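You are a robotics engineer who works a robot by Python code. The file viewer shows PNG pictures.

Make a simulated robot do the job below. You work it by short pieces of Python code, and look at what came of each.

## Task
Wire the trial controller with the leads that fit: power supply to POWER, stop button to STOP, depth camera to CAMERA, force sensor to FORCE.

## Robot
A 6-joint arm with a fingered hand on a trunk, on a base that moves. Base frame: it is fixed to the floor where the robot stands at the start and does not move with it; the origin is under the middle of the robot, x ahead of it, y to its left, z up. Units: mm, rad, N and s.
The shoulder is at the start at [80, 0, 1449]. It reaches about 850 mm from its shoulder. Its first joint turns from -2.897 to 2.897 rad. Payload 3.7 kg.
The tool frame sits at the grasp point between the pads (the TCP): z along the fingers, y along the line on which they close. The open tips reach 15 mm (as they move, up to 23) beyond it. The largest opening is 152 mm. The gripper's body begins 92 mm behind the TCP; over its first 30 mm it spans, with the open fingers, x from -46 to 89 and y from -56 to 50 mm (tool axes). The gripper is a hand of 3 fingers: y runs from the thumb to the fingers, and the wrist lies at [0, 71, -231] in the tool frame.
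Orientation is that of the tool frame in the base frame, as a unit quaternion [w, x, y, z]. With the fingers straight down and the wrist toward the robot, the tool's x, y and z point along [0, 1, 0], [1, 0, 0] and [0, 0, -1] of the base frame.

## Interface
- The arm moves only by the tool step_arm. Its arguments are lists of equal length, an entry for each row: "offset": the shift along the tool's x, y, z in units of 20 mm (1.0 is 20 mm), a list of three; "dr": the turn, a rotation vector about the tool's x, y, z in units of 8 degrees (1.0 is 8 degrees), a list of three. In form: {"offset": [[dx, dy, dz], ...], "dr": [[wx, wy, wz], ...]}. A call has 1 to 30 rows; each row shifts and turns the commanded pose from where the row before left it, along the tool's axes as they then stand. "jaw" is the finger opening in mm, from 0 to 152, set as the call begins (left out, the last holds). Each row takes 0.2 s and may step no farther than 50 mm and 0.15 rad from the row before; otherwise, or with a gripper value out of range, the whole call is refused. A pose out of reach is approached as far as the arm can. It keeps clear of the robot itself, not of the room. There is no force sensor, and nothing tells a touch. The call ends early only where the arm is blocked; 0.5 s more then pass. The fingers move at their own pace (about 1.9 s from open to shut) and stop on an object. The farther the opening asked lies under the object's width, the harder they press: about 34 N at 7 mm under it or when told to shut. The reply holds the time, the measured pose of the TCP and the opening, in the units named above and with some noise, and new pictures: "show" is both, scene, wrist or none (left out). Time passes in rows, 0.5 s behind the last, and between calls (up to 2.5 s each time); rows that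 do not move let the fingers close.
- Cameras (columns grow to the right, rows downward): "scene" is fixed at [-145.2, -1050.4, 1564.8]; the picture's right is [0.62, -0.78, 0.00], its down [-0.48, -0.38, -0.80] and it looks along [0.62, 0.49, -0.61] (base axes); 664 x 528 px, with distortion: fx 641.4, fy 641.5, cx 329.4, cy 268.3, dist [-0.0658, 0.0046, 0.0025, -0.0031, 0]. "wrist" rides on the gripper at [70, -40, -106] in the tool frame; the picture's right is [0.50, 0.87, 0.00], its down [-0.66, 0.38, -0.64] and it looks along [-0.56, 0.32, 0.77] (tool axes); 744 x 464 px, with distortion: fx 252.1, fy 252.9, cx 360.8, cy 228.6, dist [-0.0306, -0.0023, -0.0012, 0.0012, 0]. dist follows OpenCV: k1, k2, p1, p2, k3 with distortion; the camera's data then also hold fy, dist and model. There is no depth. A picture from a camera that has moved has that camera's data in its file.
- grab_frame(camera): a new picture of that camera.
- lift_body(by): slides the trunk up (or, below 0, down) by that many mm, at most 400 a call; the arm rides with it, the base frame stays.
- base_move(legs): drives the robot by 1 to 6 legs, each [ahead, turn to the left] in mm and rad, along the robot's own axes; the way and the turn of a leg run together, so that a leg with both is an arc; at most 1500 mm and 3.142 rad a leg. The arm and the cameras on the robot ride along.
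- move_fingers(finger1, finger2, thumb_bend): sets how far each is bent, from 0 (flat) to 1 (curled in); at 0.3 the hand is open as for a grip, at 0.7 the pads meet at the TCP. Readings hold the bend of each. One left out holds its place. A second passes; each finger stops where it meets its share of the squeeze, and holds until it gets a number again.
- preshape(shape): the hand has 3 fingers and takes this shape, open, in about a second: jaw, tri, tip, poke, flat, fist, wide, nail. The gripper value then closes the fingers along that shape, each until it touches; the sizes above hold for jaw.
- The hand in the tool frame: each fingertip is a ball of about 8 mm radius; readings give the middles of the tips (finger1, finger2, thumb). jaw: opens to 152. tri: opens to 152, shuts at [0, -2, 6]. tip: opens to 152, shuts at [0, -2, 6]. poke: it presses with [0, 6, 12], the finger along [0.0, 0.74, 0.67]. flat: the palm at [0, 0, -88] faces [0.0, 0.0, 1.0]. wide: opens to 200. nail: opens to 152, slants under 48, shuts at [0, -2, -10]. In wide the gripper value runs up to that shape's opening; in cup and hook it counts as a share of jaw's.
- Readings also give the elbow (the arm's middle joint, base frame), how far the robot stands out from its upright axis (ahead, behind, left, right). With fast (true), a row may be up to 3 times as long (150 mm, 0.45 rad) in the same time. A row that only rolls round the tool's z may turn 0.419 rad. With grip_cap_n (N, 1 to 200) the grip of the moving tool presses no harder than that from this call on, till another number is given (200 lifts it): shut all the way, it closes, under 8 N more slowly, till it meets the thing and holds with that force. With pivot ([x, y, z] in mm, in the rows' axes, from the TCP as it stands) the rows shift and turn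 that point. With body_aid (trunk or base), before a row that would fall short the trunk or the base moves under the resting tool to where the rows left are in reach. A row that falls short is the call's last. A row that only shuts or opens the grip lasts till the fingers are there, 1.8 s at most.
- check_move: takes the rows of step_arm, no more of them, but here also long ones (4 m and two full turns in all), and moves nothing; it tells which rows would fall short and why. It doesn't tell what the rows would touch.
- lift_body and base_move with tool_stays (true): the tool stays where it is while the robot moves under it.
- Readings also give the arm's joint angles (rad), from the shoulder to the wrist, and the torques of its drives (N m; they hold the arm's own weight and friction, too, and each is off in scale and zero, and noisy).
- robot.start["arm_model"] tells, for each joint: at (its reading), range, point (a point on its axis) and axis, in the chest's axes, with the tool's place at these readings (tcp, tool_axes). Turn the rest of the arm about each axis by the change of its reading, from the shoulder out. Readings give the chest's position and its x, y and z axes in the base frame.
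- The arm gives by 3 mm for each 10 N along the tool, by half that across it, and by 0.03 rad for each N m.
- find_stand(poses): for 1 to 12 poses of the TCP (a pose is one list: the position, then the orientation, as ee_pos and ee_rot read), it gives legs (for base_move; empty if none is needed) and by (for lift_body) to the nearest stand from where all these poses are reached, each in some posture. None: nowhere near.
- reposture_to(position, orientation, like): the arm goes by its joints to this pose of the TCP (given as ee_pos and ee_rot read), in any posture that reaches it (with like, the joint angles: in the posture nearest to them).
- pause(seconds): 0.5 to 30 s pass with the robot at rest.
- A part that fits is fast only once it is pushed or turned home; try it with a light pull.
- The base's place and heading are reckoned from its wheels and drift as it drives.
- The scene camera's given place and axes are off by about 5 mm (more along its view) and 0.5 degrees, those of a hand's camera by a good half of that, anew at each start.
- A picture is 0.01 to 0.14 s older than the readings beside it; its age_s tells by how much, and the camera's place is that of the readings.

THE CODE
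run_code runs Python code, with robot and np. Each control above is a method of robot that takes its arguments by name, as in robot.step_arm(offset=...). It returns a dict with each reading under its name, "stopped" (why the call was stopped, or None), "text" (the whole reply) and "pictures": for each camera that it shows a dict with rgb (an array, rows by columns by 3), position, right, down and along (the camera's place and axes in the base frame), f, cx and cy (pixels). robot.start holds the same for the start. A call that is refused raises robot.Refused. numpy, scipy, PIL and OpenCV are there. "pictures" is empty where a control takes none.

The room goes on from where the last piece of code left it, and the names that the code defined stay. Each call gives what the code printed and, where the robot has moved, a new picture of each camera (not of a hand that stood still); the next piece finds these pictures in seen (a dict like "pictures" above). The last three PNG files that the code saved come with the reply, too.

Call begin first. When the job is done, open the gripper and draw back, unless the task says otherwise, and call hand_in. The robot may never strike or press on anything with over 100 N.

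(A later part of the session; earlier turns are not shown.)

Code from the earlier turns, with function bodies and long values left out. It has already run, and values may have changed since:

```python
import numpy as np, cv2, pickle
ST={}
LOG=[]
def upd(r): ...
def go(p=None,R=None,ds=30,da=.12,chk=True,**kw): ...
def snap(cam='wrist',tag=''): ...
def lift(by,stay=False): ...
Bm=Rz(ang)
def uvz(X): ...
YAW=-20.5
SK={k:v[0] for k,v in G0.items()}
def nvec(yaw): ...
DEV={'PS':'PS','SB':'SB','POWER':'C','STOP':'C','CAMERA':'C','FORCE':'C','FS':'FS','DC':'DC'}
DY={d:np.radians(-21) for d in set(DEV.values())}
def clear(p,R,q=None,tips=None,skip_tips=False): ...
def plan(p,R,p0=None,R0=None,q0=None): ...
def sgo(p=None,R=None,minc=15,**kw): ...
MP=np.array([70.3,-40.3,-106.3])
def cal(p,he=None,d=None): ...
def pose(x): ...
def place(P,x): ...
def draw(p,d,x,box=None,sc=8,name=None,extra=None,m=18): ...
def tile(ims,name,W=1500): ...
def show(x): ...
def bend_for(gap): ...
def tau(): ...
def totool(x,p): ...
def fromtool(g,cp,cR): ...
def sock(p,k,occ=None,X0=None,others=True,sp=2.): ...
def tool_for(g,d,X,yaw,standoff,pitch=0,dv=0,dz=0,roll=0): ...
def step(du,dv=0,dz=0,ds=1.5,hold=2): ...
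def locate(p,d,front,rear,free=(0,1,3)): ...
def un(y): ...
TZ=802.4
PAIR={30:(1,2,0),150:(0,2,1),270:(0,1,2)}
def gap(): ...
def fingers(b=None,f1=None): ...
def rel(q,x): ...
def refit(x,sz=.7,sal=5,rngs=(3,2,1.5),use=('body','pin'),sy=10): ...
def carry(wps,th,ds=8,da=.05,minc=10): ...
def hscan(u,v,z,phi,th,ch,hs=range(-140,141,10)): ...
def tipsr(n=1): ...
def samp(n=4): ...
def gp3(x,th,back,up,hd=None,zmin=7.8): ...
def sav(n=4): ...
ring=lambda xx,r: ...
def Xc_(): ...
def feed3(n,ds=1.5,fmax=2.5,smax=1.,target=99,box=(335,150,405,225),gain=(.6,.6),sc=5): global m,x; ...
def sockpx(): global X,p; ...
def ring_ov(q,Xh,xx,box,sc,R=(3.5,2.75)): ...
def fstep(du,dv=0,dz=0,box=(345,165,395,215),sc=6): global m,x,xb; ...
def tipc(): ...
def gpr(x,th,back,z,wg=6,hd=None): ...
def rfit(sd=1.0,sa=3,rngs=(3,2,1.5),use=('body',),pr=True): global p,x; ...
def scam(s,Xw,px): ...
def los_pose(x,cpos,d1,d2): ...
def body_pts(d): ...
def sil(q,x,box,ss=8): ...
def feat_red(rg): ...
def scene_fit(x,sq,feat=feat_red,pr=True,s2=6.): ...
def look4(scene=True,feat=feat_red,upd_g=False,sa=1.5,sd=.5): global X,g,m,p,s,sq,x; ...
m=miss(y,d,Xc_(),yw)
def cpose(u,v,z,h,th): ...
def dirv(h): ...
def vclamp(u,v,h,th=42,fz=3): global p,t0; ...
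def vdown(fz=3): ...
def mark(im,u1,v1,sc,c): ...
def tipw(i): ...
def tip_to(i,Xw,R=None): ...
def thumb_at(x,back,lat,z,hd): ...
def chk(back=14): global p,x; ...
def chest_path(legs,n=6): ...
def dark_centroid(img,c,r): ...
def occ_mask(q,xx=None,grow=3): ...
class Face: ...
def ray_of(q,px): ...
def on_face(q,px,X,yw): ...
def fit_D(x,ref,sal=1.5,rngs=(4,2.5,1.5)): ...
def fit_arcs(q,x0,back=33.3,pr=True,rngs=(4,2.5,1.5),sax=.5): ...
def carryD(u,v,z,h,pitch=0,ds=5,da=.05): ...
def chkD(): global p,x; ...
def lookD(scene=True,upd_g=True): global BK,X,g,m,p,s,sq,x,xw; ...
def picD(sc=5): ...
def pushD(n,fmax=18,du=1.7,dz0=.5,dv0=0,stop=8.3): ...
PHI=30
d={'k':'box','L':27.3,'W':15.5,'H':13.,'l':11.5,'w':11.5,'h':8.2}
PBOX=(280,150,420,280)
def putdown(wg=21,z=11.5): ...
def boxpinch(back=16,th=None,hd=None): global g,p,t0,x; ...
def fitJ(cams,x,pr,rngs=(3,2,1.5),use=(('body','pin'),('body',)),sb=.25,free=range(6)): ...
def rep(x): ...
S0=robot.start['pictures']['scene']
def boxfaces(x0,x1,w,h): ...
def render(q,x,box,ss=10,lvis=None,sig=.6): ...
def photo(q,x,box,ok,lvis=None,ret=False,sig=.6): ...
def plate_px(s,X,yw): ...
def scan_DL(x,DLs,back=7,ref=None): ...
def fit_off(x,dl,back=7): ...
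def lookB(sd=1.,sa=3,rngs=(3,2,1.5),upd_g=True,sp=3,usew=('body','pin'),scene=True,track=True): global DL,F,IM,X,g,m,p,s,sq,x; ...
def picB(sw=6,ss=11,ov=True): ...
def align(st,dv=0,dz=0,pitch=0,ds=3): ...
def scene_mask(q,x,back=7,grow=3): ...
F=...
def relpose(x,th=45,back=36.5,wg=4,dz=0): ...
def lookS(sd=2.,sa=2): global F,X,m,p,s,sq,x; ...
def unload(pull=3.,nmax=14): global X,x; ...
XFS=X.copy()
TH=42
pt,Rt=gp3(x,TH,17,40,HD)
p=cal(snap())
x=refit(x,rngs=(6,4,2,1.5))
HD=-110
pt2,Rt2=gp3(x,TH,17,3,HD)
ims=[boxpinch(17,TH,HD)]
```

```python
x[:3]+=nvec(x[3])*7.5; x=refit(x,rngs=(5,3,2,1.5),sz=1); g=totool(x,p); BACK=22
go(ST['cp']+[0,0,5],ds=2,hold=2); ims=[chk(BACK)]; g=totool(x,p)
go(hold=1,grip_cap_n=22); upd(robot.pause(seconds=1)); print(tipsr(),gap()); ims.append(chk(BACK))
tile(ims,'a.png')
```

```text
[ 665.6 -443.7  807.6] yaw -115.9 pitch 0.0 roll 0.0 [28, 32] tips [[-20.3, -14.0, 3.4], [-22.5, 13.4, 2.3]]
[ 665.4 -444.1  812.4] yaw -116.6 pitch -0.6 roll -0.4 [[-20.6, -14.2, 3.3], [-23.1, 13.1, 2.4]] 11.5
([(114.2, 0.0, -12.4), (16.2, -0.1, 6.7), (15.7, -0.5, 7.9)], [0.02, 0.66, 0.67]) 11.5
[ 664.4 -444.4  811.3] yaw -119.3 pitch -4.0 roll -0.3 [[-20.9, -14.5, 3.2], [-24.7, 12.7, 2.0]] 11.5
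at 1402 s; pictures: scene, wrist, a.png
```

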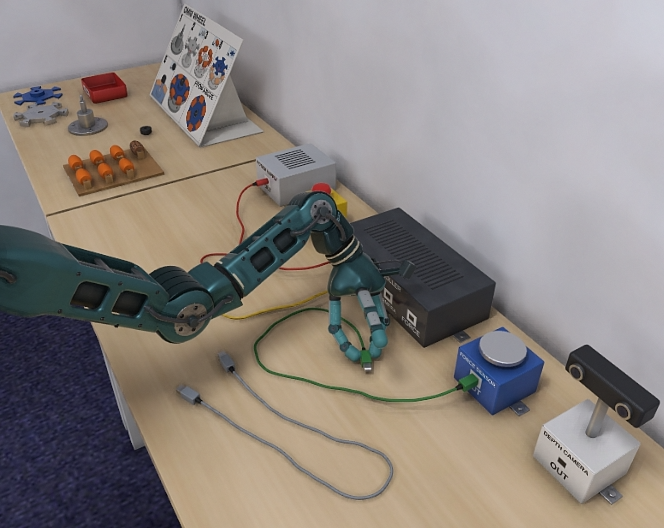

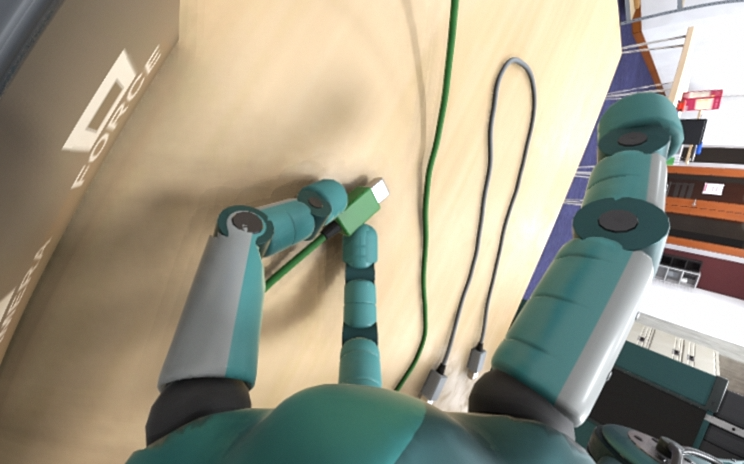

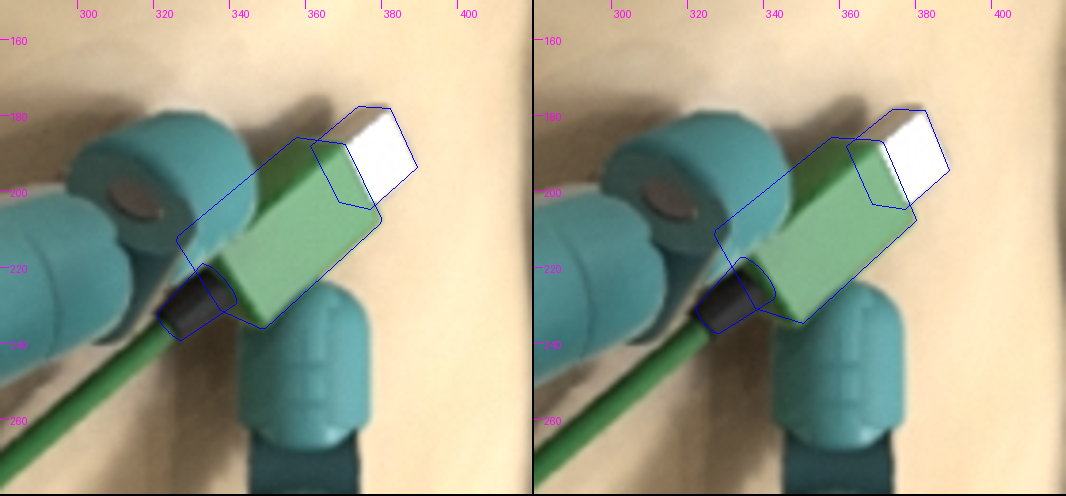

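```python
upd(robot.move_fingers(finger2=.76)); upd(robot.pause(seconds=1)); print(tipsr(),gap()); ims=[chk(BACK)]; tile(ims,'a.png')
```

```text
([(114.2, 0.0, -12.4), (13.3, -0.2, 5.5), (19.2, 0.3, 8.2)], [0.02, 0.68, 0.67]) 12.6
[ 665.  -445.   811.6] yaw -115.9 pitch -1.5 roll -26.4 [[-21.8, -12.9, 0.1], [-24.9, 14.2, 9.0]] 12.6
at 1404 s; pictures: scene, wrist, a.png
```

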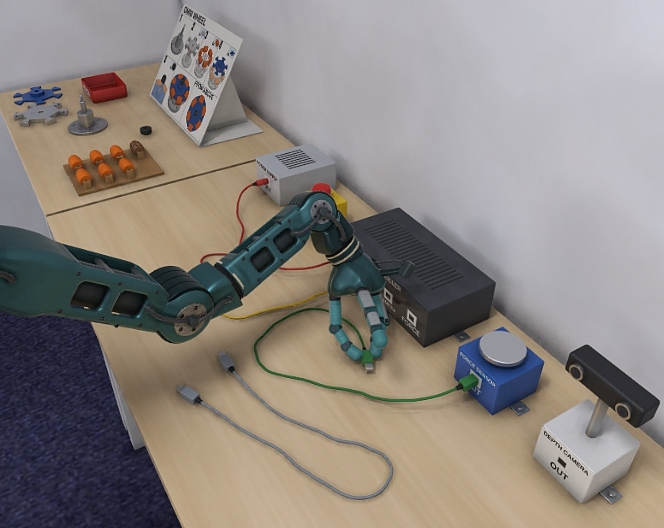

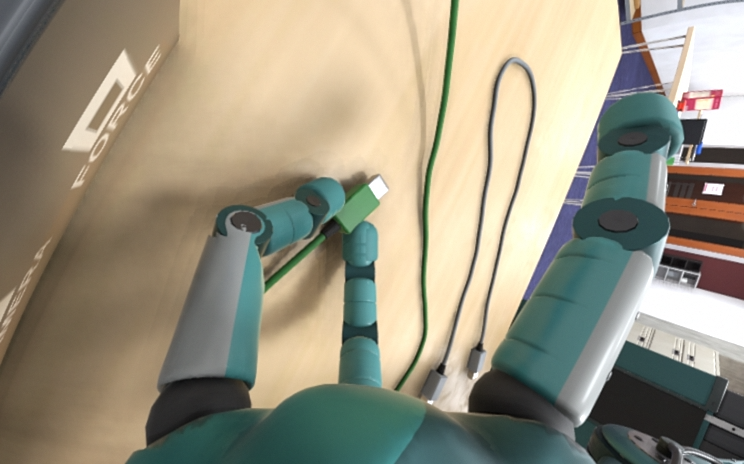

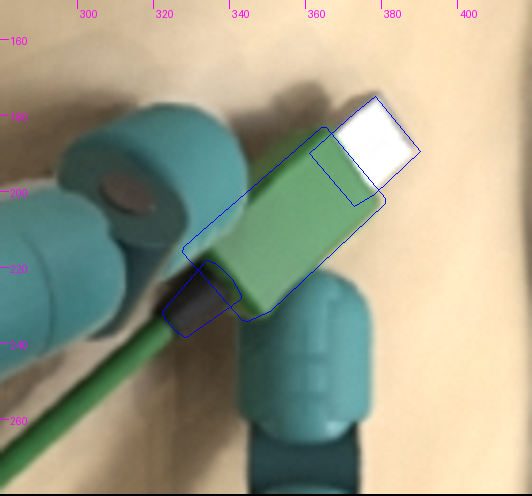

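```python
upd(robot.move_fingers(thumb_bend=.688)); samp(4); print(tipsr(),gap())
def fit_hand(back=None,sd=2.,sa=8,rngs=(4,3,2,1.5)):
    global p,x,g
    back=BACK if back is None else back
    p=cal(snap()); xg=fromtool(g,p['cp'],p['cR']); T=ST['cp']+np.array(ST['r']['fingertips'])[list(PAIR[PHI][:2])]@ST['cR'].T; e=T[1]-T[0]; e*=np.sign(e@pose(xg)[1][:,1]); xg[5]=np.arcsin(e[2]/np.linalg.norm(e))
    c0=place(np.array([[-back,0,0.]]),xg)[0]
    x,b,ne,r=fitJ([p],xg,lambda a:np.r_[(place(np.array([[-back,0,0.]]),a)[0]-c0)/sd,(a[3:]-xg[3:])/np.radians(sa)],rngs,use=(('body','pin'),))
    print(show(x),'tip roll %.1f'%np.degrees(xg[5]),rel(p,x),gap(),ne,'res %.2f'%r); g=totool(x,p); return draw(p,d,x,PBOX,5)
tile([fit_hand()],'a.png')
```

```text
1405.6 [(24.3, -0.2, 9.5), (3.3, 0.2, 0.8)] 11.7
1406.1 [(24.3, -0.2, 9.5), (3.3, 0.2, 0.8)] 11.7
1406.6 [(24.3, -0.2, 9.5), (3.3, 0.2, 0.8)] 11.7
1407.2 [(24.3, -0.2, 9.5), (3.3, 0.2, 0.8)] 11.7
([(114.2, 0.0, -12.4), (24.3, -0.2, 9.5), (3.3, 0.2, 0.8)], [0.02, 0.6, 0.69]) 11.7
[ 663.5 -443.   811.5] yaw -125.7 pitch -3.1 roll 58.0 tip roll 29.2 [[-17.4, -12.7, 18.1], [-22.7, 11.1, 5.0]] 11.7 [[24, 15]] res 0.26
at 1407 s; pictures: scene, wrist, a.png
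```

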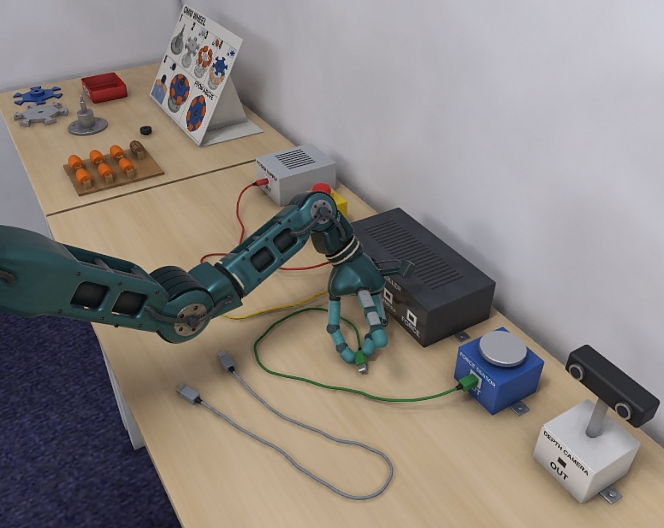

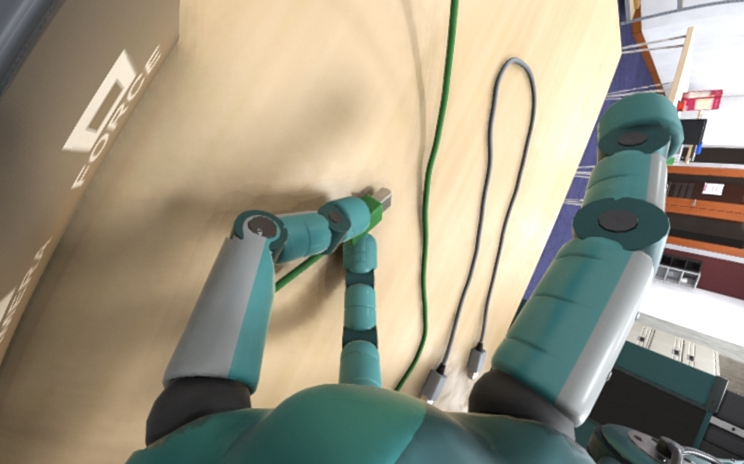

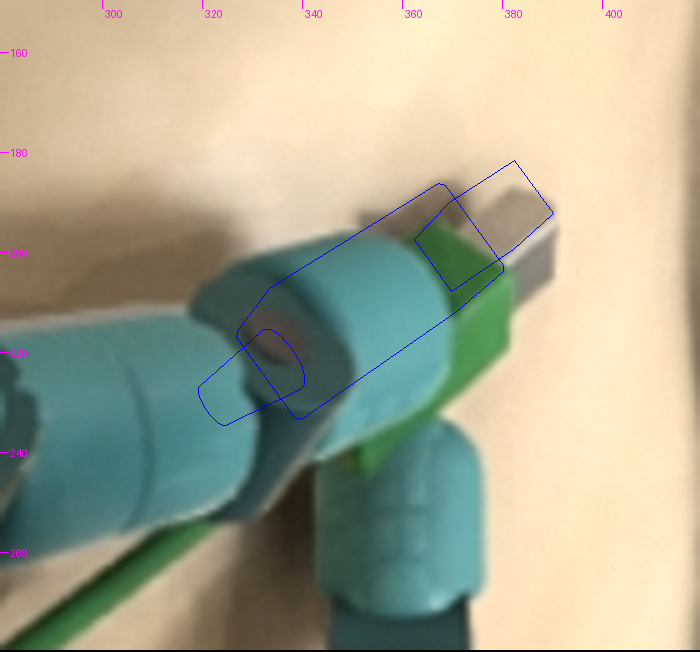

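```python
x0=x.copy(); x0[3]=np.radians(YAW-118); x0[4]=0; x0[5]=np.radians(33); x0[:3]+=tipc()-place(np.array([[-21,0,3.]]),x0)[0]
g=totool(x0,p); BACK=21
ims=[fit_hand(rngs=(6,4,3,2,1.5))]; ims.append(fit_hand(sa=10)); tile(ims,'a.png')
```

```text
[ 657.8 -441.4  812.1] yaw -121.4 pitch -7.4 roll 27.8 tip roll 29.2 [[-20.4, -15.0, 4.0], [-24.9, 12.4, 4.3]] 11.7 [[27, 29]] res 0.21
[ 657.6 -441.4  811.8] yaw -121.6 pitch -7.7 roll 28.1 tip roll 29.2 [[-20.5, -14.9, 4.1], [-25.1, 12.5, 4.3]] 11.7 [[25, 28]] res 0.16
at 1407 s; pictures: a.png
```

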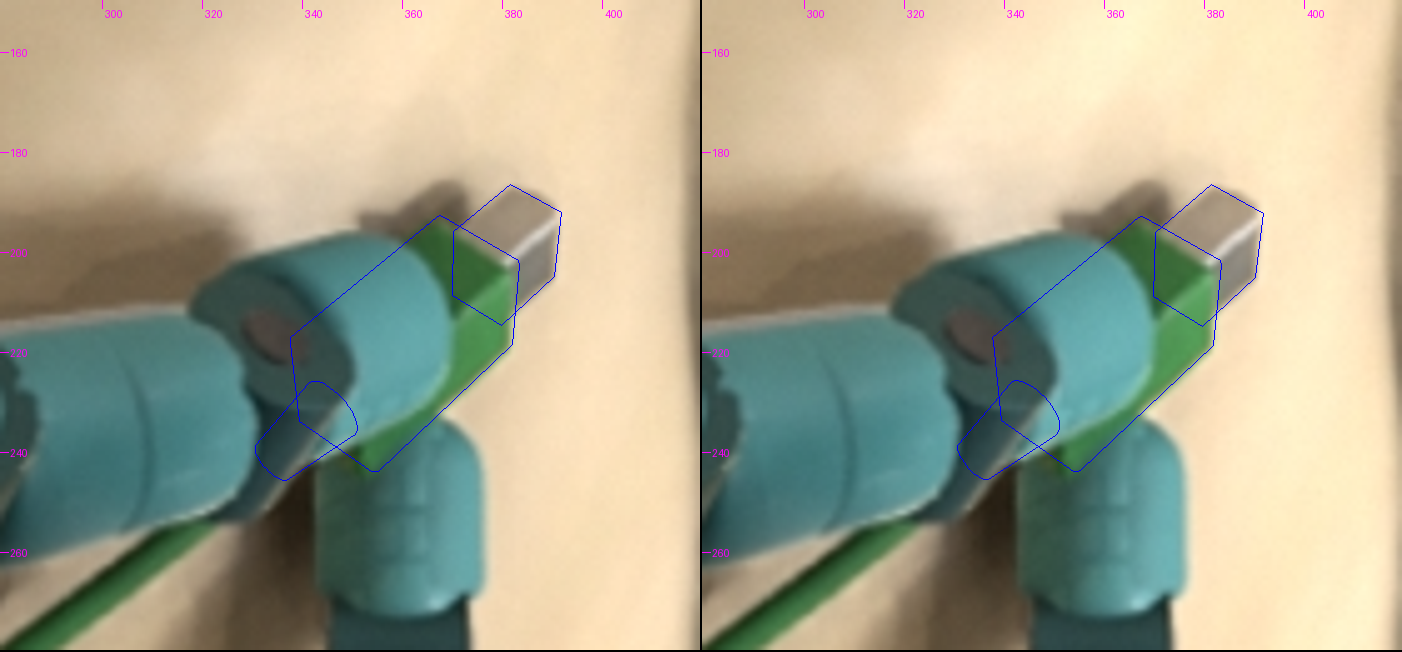

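```python
BACK=22
carry([(662,-420,TZ+22,-100),(655,-416,TZ+22,-75)],TH,minc=3); ims=[fit_hand(sa=5)]
lift(70,stay=True)
carry([(655,-414,TZ+24,-45),(660,-414,TZ+26,-15)],TH,minc=3); ims.append(fit_hand(sa=5)); tile(ims,'a.png')
```

```text
[ 650.7 -439.8  819.9] yaw -85.2 pitch -4.3 roll 30.7 tip roll 31.5 [[-19.9, -14.9, 3.4], [-23.0, 13.1, 3.7]] 12.1 [[23, 31]] res 0.23
[ 678.3 -430.2  824.1] yaw -25.8 pitch -4.6 roll 31.0 tip roll 31.7 [[-19.7, -15.7, 4.3], [-23.5, 12.5, 4.4]] 12.5 [[21, 31]] res 0.18
at 1419 s; pictures: scene, wrist, a.png
```

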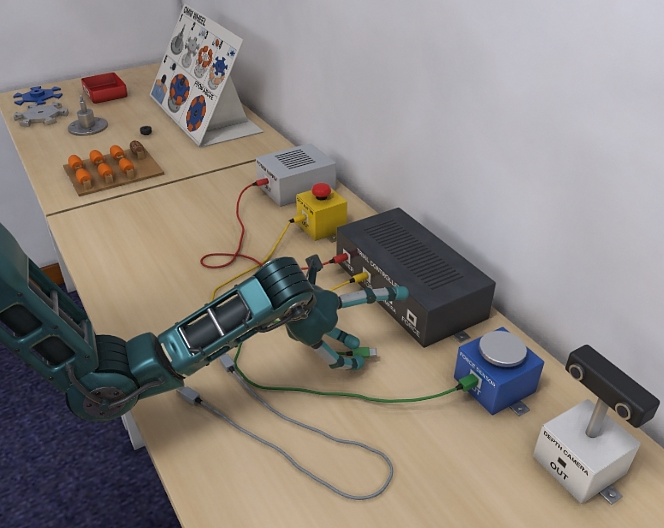

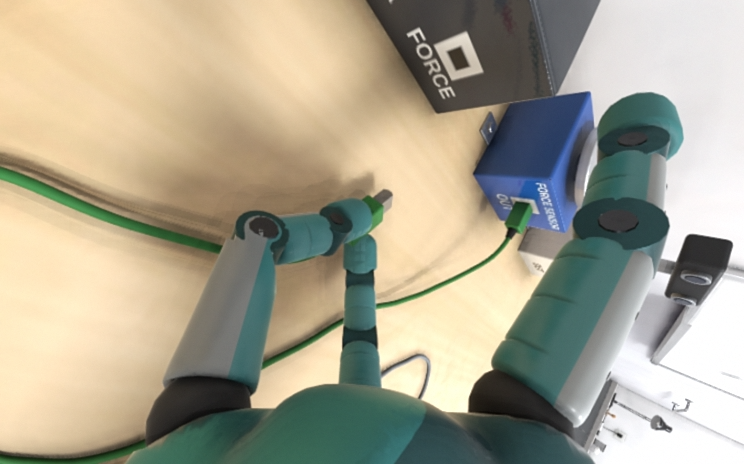

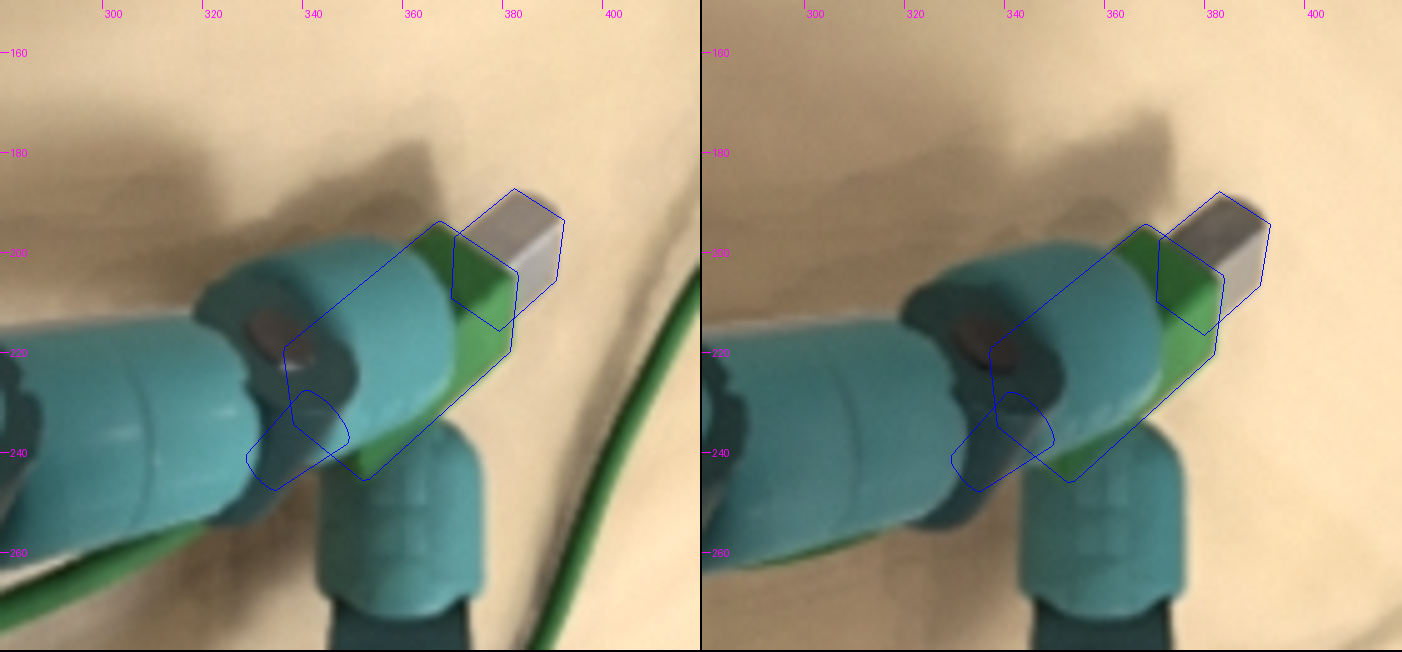

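```python
k='FORCE'; yw=DY[DEV[k]]; sh=XFS-SK['FS']; print((sh@Bm).round(1))
X,n=sock(p,k,None,X0=SK[k]+sh*.7,sp=8); print(uvz(X),n)
HP=dark_centroid(S0['rgb'],(411,317),4.5); print(HP); HP=plate_px(S0,X,yw); print(HP); HP=HP[0]
DL=3.; pt,Rt=tool_for(g,d,Xc_(),yw,35); r1=plan(pt,Rt); print(r1)
pt2,Rt2=tool_for(g,d,Xc_(),yw,-11); print(plan(pt2,Rt2,pt,Rt,r1[2]))
```

```text
[-0.1 -2.   3.4]
[ 778.5 -416.8  839.7] [[23, 19, 23, 19]]
[411.165 316.941]
(array([411.108, 317.463]), np.float64(-0.0293490003586993), array([23, 19, 23, 19]))
(np.float64(0.24869223384332262), np.float64(12.827552777278925), array([-0.013,  0.416,  0.   ,  1.575,  0.12 , -1.758,  0.573]))
(np.float64(0.2587904649610848), np.float64(9.917905875653332), array([-0.014,  0.555,  0.   ,  1.333,  0.119, -1.656,  0.561]))
at 1419 s; pictures: none, as the robot has not moved
```

```python
sgo(pt,Rt,ds=5,da=.04,minc=8,hold=3); t0=tau()
lookB(sd=1.5,sa=4,rngs=(4,3,2,1.5),sp=5,scene=False); s=sav(3); print(scan_DL(x,np.arange(-4,10,1.)).round(2)); lookB(); tile(picB()+[IM],'a.png')
```

```text
miss [-34.7   -0.91  -0.27] ypr 0.3 0.6 -1.2 F [0. 0. 0.] gap 12.5  X [ 777.7 -416.6  841.1] [23, 19, 23, 19] [[18, 26]] [[-19.3, -15.6, 3.9], [-23.0, 12.7, 4.7]]
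[0.79 0.78 0.72 0.65 0.54 0.44 0.32 0.3  0.35 0.4  0.5  0.61 0.71 0.79]
miss [-34.75  -0.88  -0.25] ypr 0.4 0.7 -1.5 F [0. 0. 0.] gap 12.5 DL 3.0 cross 0.69 rms 0.26 X [ 777.7 -416.6  841.1] [23, 19, 23, 19] [[17, 26]] [[-19.3, -15.6, 3.8], [-22.9, 12.7, 4.8]]
at 1423 s; pictures: scene, wrist, a.png
```

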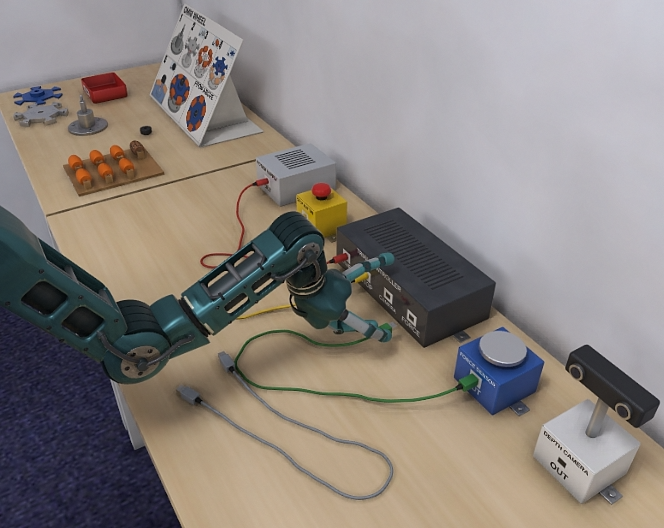

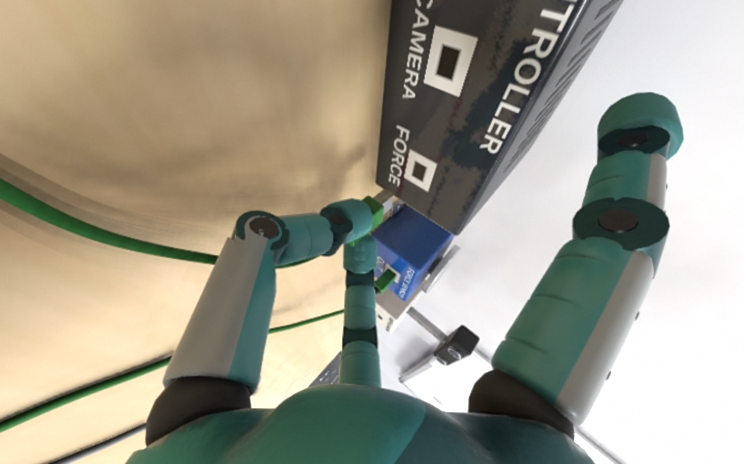

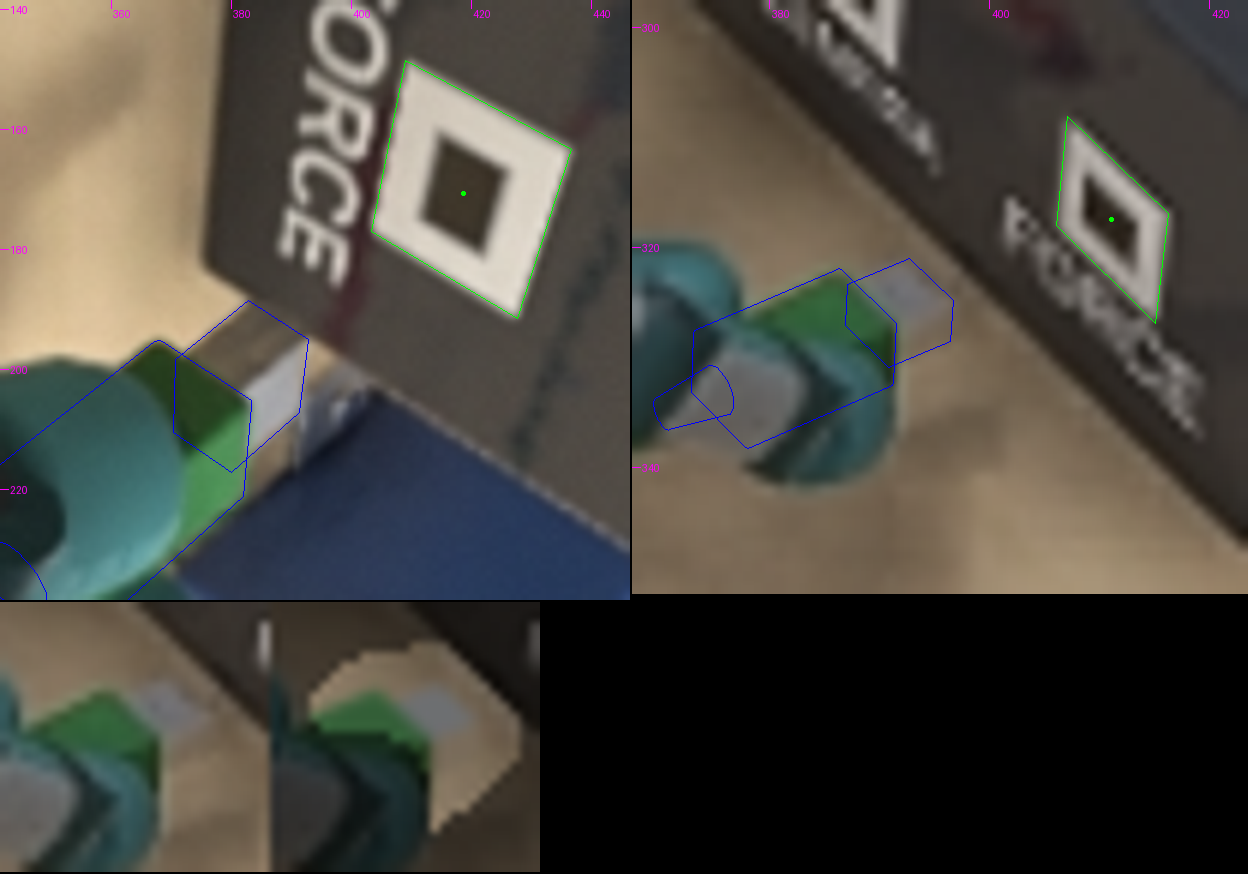

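```python
align(13); lookB(); ims=picB(5,9)
if abs(m[1])<2 and abs(m[2])<2: align(5.5); lookB(); ims+=picB(5,9)
if abs(m[1])<1.5 and abs(m[2])<1.5: align(2); lookB(); ims+=picB(5,9)+picB(5,9,False)
tile(ims,'a.png',W=2100)
```

```text
miss [-12.91   1.12   1.11] ypr 0.4 0.7 0.6 F [ 0.1  0.  -0.3] gap 12.5 DL 2.5 cross 0.48 rms 0.36 X [ 777.2 -417.1  840.3] [23, 11, 18, 19] [[17, 27]] [[-19.5, -15.7, 4.1], [-22.9, 12.5, 4.8]]
miss [-5.69 -0.71  0.2 ] ypr 0.4 0.4 -0.1 F [ 0.6 -0.2 -1.3] gap 12.5 DL 3.4 cross 0.43 rms 0.41 X [ 777.8 -416.9  840. ] [23, 7, 11, 19] [[17, 28]] [[-19.5, -15.7, 4.0], [-22.7, 12.5, 4.8]]
miss [-0.57  1.85  0.67] ypr 3.5 2.9 1.7 F [ 0.2  0.1 -0.7] gap 12.5 DL 4.4 cross 1.21 rms 0.37 X [ 777.3 -417.1  840.4] [23, 6, 10, 19] [[18, 30]] [[-20.8, -16.1, 4.6], [-22.3, 12.3, 4.6]]
at 1429 s; pictures: scene, wrist
```

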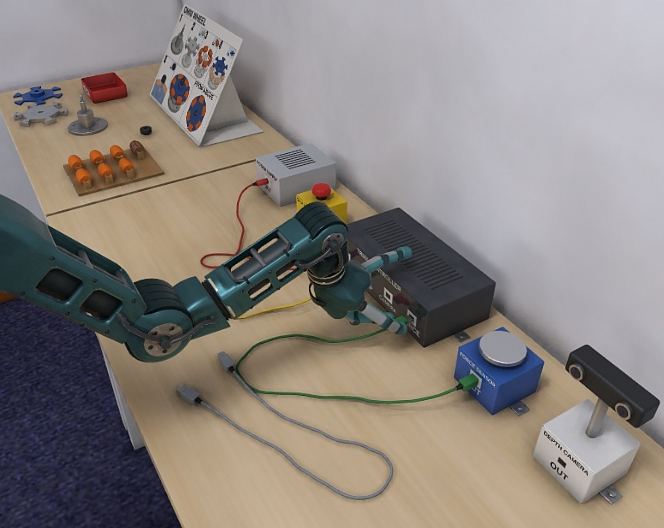

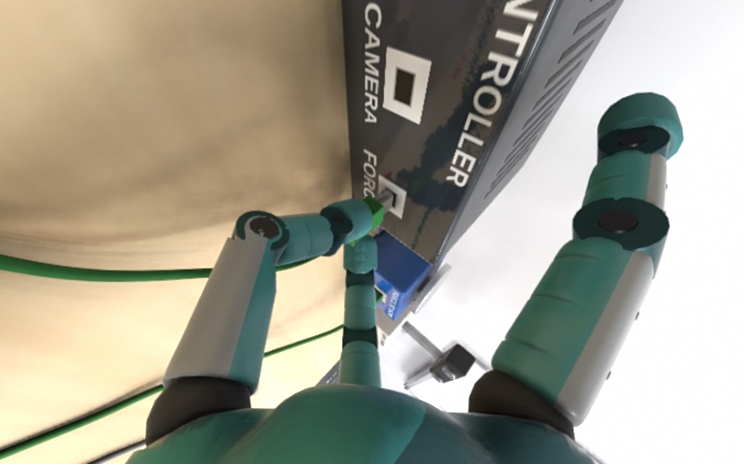

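View /workdir/runs/start0/a.png

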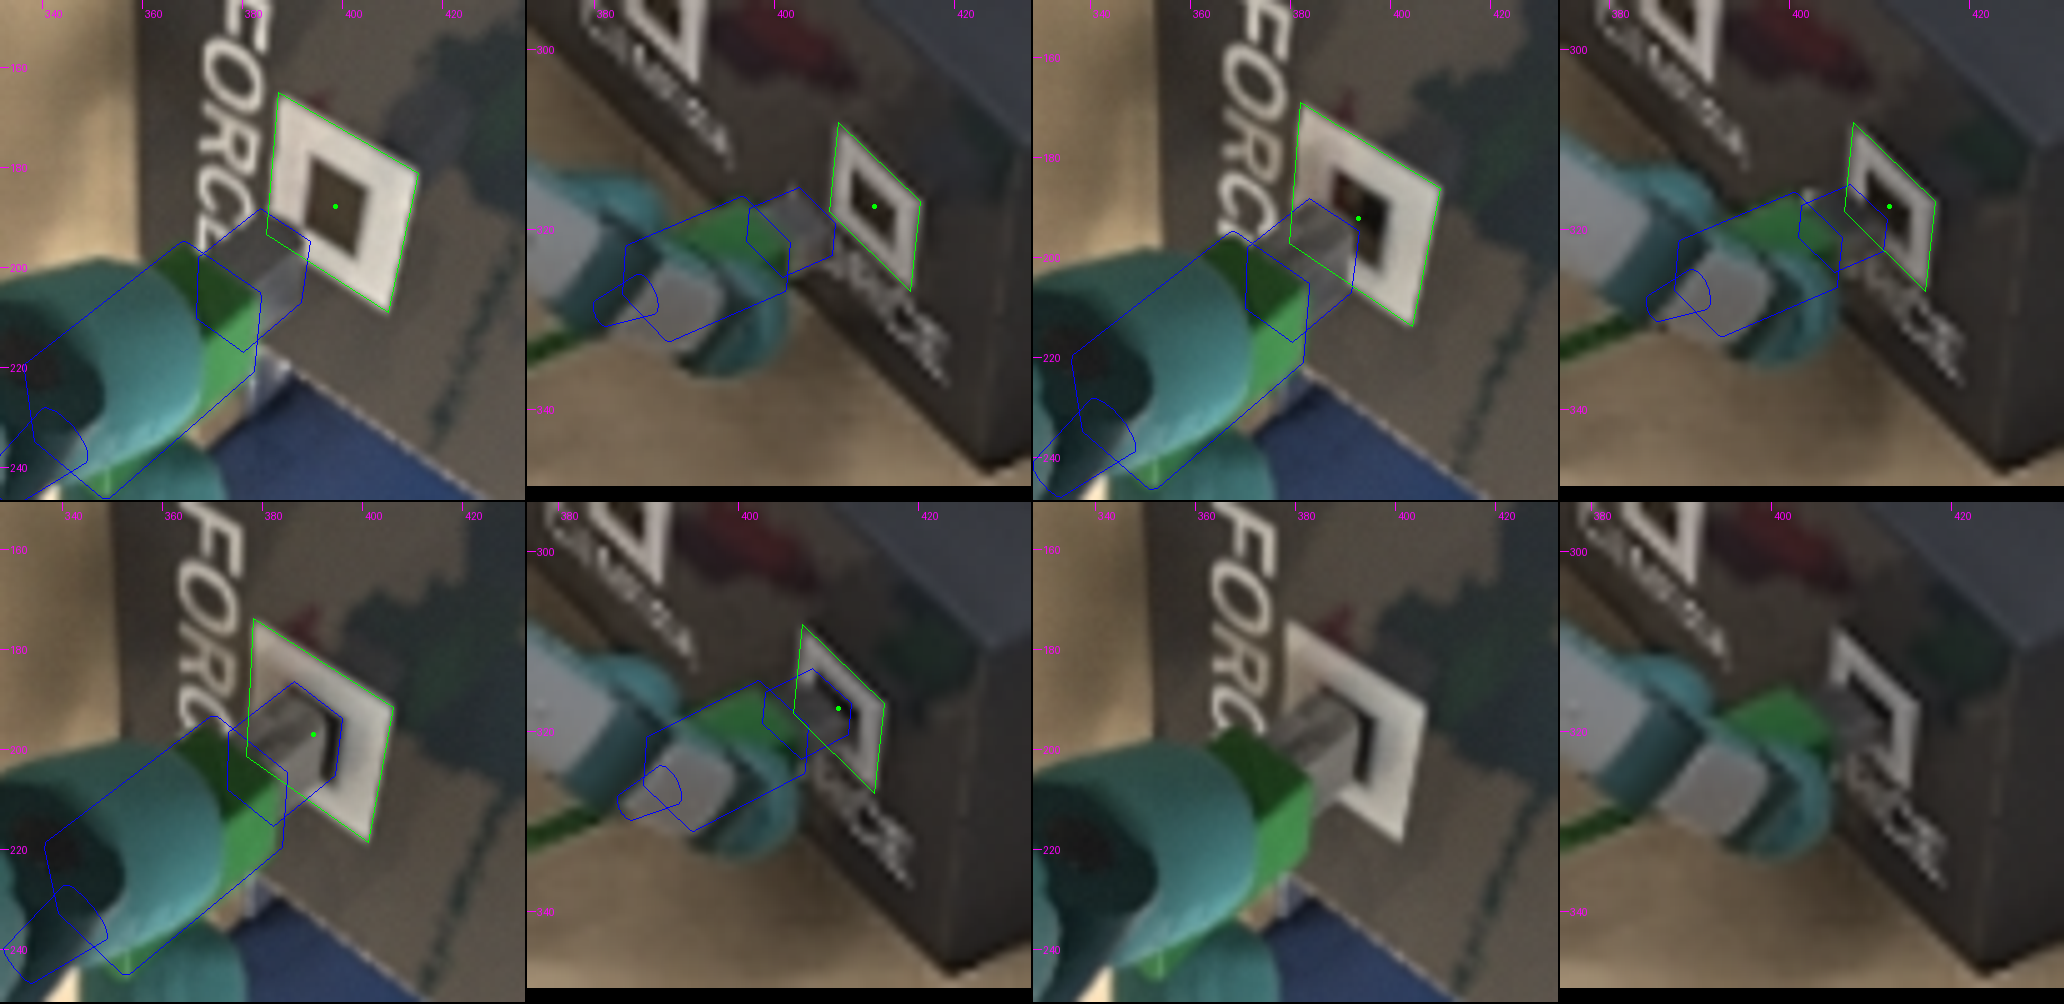

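```python
q=cal(LOG[-3]); xg=fromtool(g,q['cp'],q['cR']); xg[3:]=[yw,0,0]; xg[:3]+=ST['cR']@np.zeros(3)
c0=place(np.array([[-BACK,0,0.]]),fromtool(g,q['cp'],q['cR']))[0]; xg[:3]+=c0-place(np.array([[-BACK,0,0.]]),xg)[0]
y,b,ne,r=fitJ([q],xg,lambda a:np.r_[(a[:3]-xg[:3])/1.5,(a[3:]-xg[3:])/np.radians(3)],(3,2,1.5,1.5),use=(('body','pin'),)); print(show(y),rel(q,y),r)
g=totool(y,q); g_fix=g; DL=3.
lookB(sd=.02,sa=.05,usew=('body',),upd_g=False); tile(picB()+[IM,draw(q,d,y,(330,170,410,250),7)],'a.png')
```

```text
[ 751.5 -413.7  842.1] yaw -0.9 pitch 0.8 roll 0.2 [[-19.6, -15.7, 4.1], [-23.0, 12.5, 5.0]] 0.2942102888002474
miss [-1.76  0.33 -0.51] ypr -0.5 -0.3 -0.3 F [ 0.2  0.1 -0.7] gap 12.5 DL 2.8 cross 0.32 rms 0.34 X [ 777.3 -417.1  840.4] [23, 6, 9, 19] [[16]] [[-19.6, -15.7, 4.1], [-23.0, 12.5, 5.0]]
at 1429 s; pictures: a.png
```

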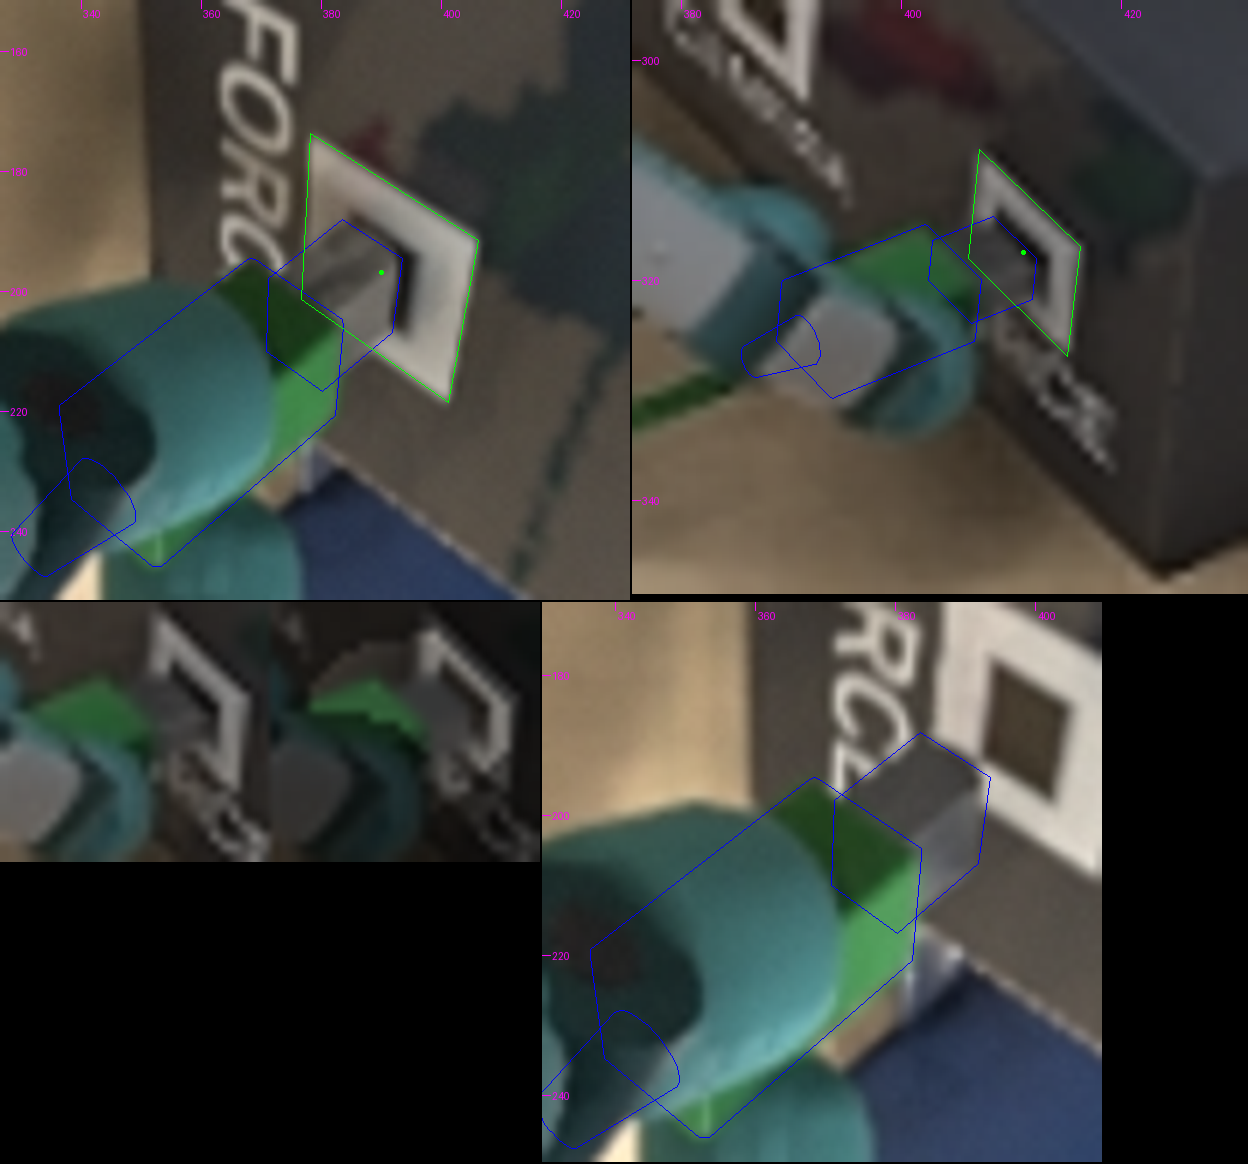

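```python
t0=tau(); ims=[]
def feed(n,fmax,du=1.3,dz0=0.,depth=10.5,slip=2.5):
    ims=[]; b0=np.mean(np.array(rel(p,x))[:,0]); g0=gap()
    for i in range(n):
        ent=m[0]<.5
        step(du,np.clip(-m[1]*.6,-.4,.4) if ent else np.clip(F[1]*.1,-.3,.3),np.clip(-m[2]*.6,-.4,.4) if ent else dz0,ds=1)
        lookB(usew=('body',),sa=1.,sd=.5,rngs=(2,1.5),sp=2,scene=True if m[0]<4 else 'see'); ims+=picB(3.5,6,False)
        if F[0]<-fmax or m[0]>depth or np.mean(np.array(rel(p,x))[:,0])>b0+slip or abs(gap()-g0)>2 or (F[0]<-4 and m[0]<.8): break
    return ims
ims=feed(7,5.); tile(ims[-8:],'a.png')
```

```text
miss [-1.   -0.12  0.48] ypr -0.5 -0.4 -0.3 F [-0.1  0.1  0.4] gap 12.5 DL 2.5 cross 0.37 rms 0.27 X [ 777.7 -416.8  839.7] [23, 5, 11, 19] [[16]] [[-19.5, -15.7, 4.1], [-23.0, 12.6, 5.0]]
miss [-0.25 -0.69  0.34] ypr -0.5 -0.4 -0.4 F [-0.1  0.5  0.3] gap 12.5 DL 2.5 cross 0.27 rms 0.27 X [ 778.1 -416.2  839.6] [23, 5, 12, 19] [[16]] [[-19.4, -15.6, 4.1], [-22.8, 12.7, 5.0]]
miss [0.78 0.04 0.05] ypr -0.6 -0.3 -0.4 F [-1.  -0.3 -1. ] gap 12.5 DL 2.3 cross 0.32 rms 0.28 X [ 778.  -416.6  839.9] [23, 6, 10, 19] [[16]] [[-19.1, -15.5, 3.9], [-22.7, 12.8, 4.9]]
miss [1.33 0.29 0.19] ypr -0.6 -0.4 -0.5 F [-1.9 -0.3 -0.8] gap 12.5 DL 2.3 cross 0.38 rms 0.30 X [ 778.6 -417.   839.6] [23, 6, 11, 19] [[15]] [[-19.0, -15.4, 4.0], [-22.6, 12.8, 5.0]]
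miss [2.23 0.21 0.14] ypr -0.7 -0.4 -0.5 F [-3.8 -0.3  0.6] gap 11.9 DL 2.4 cross 0.34 rms 0.35 X [ 779.  -417.1  839.7] [23, 6, 10, 8] [[15]] [[-18.9, -15.3, 3.9], [-21.5, 12.3, 6.1]]
miss [4.45 0.05 0.26] ypr -0.7 -0.5 -0.5 F [-3.2 -0.5 -0.4] gap 11.9 DL 2.5 cross 0.38 rms 0.38 X [ 778.1 -417.   839.4] [11, 5, 11, 7] [[15]] [[-18.9, -15.4, 4.0], [-21.4, 12.3, 6.2]]
miss [5.04 0.   0.11] ypr -0.7 -0.5 -0.5 F [-4.  -0.1 -0.5] gap 11.9 DL 2.4 cross 0.38 rms 0.38 X [ 778.8 -417.   839.6] [12, 6, 10, 7] [[15]] [[-18.9, -15.4, 4.0], [-21.5, 12.3, 6.1]]
at 1435 s; pictures: scene, wrist, a.png
```

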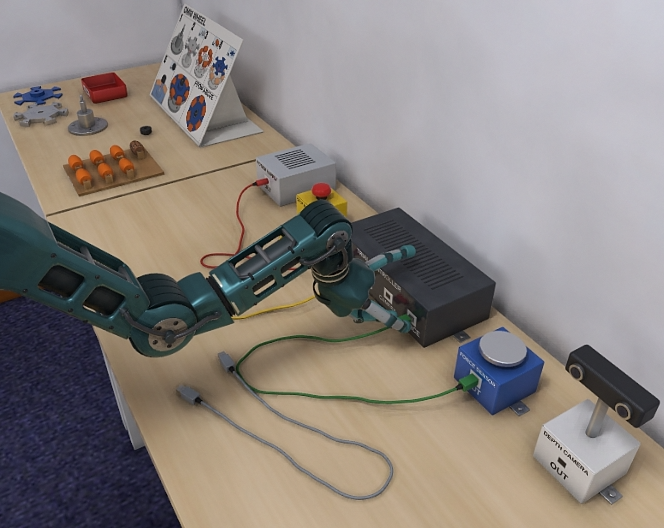

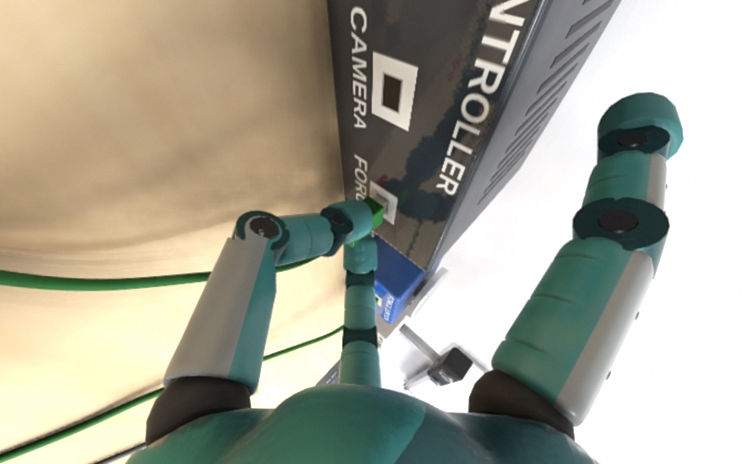

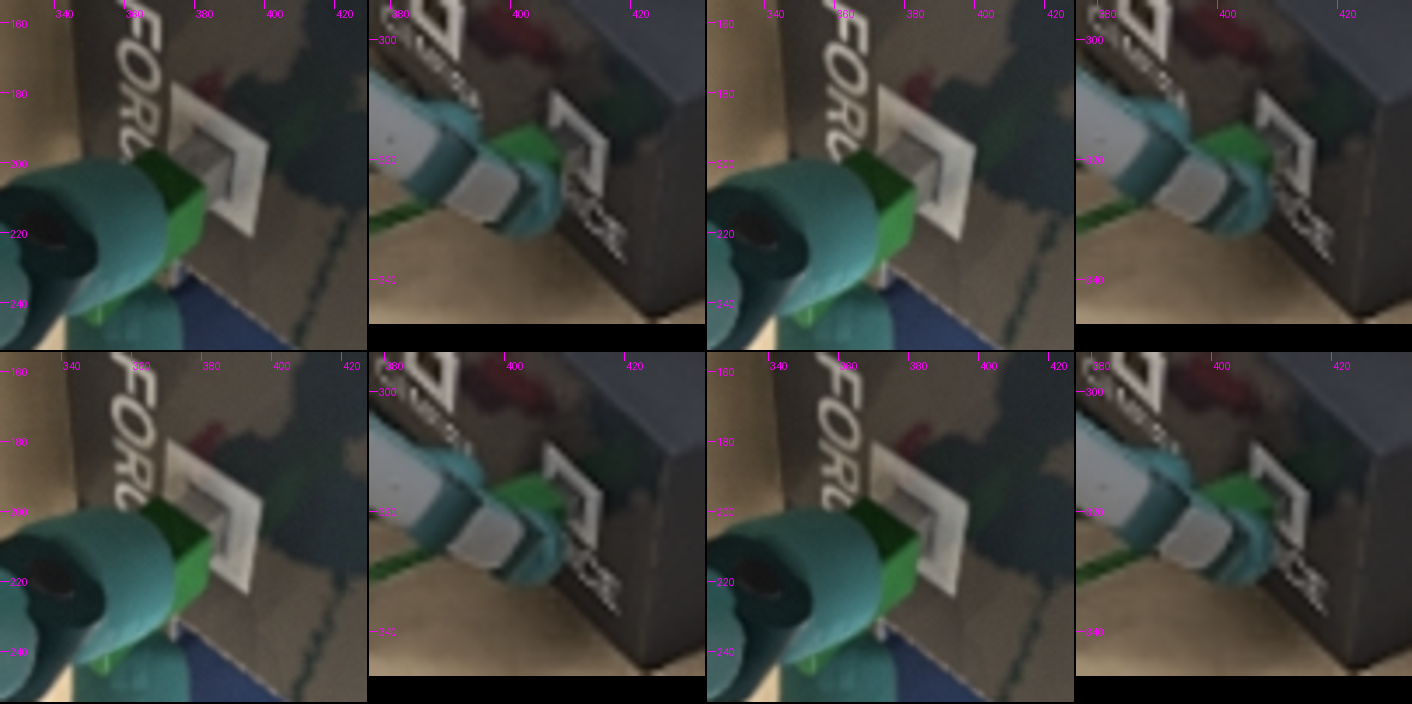

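```python
ims=feed(10,15.,du=1.5,dz0=.1,depth=12); tile(ims[-8:],'a.png')
```

```text
miss [ 5.2  -0.06 -0.19] ypr -0.7 -0.3 -0.6 F [-5.2  0.  -0. ] gap 11.9 DL 2.3 cross 0.26 rms 0.38 X [ 780.1 -417.   840.2] [13, 6, 10, 6] [[15]] [[-18.9, -15.3, 3.8], [-21.5, 12.3, 6.0]]
miss [ 5.71 -0.08  0.22] ypr -0.7 -0.5 -0.6 F [-6.4 -0.3  0.3] gap 11.9 DL 2.3 cross 0.46 rms 0.40 X [ 780.8 -417.1  839.7] [11, 5, 9, 7] [[14]] [[-18.7, -15.3, 4.0], [-21.2, 12.4, 6.1]]
miss [ 6.49 -0.49  0.1 ] ypr -0.8 -0.7 -0.6 F [-7.6 -0.   0.4] gap 11.9 DL 1.9 cross 0.42 rms 0.36 X [ 781.3 -416.9  839.6] [11, 0, 8, 7] [[12]] [[-18.4, -15.2, 4.1], [-21.0, 12.5, 6.3]]
miss [ 6.84 -0.31 -0.17] ypr -0.9 -0.7 -0.7 F [-9.8 -0.3  1.7] gap 12.7 DL 2.1 cross 0.36 rms 0.35 X [ 782.3 -417.3  840.2] [13, 0, 8, 6] [[12]] [[-18.2, -15.0, 3.9], [-22.5, 13.3, 6.6]]
miss [ 7.41 -1.05 -0.47] ypr -1.0 -0.7 -0.7 F [-10.4  -0.1   2.9] gap 11.7 DL 1.2 cross 0.55 rms 0.34 X [ 781.5 -417.3  840.6] [13, 0, 6, 6] [[5]] [[-17.3, -14.9, 3.9], [-20.6, 12.1, 8.9]]
miss [ 7.57 -1.28 -0.08] ypr -1.0 -0.8 -0.8 F [-9.7  0.1  0.2] gap 11.7 DL 1.2 cross 0.60 rms 0.32 X [ 782.  -417.5  840.2] [11, 0, 7, 7] [[5]] [[-16.5, -14.5, 4.0], [-19.9, 12.5, 9.0]]
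miss [ 7.81 -1.67 -0.1 ] ypr -1.1 -0.7 -0.8 F [-10.5  -0.3   1.7] gap 12.5 DL 1.1 cross 0.57 rms 0.33 X [ 782.6 -417.5  840.4] [11, 0, 7, 7] [[4]] [[-15.8, -14.2, 3.9], [-18.0, 13.6, 9.9]]
at 1441 s; pictures: scene, wrist, a.png
```

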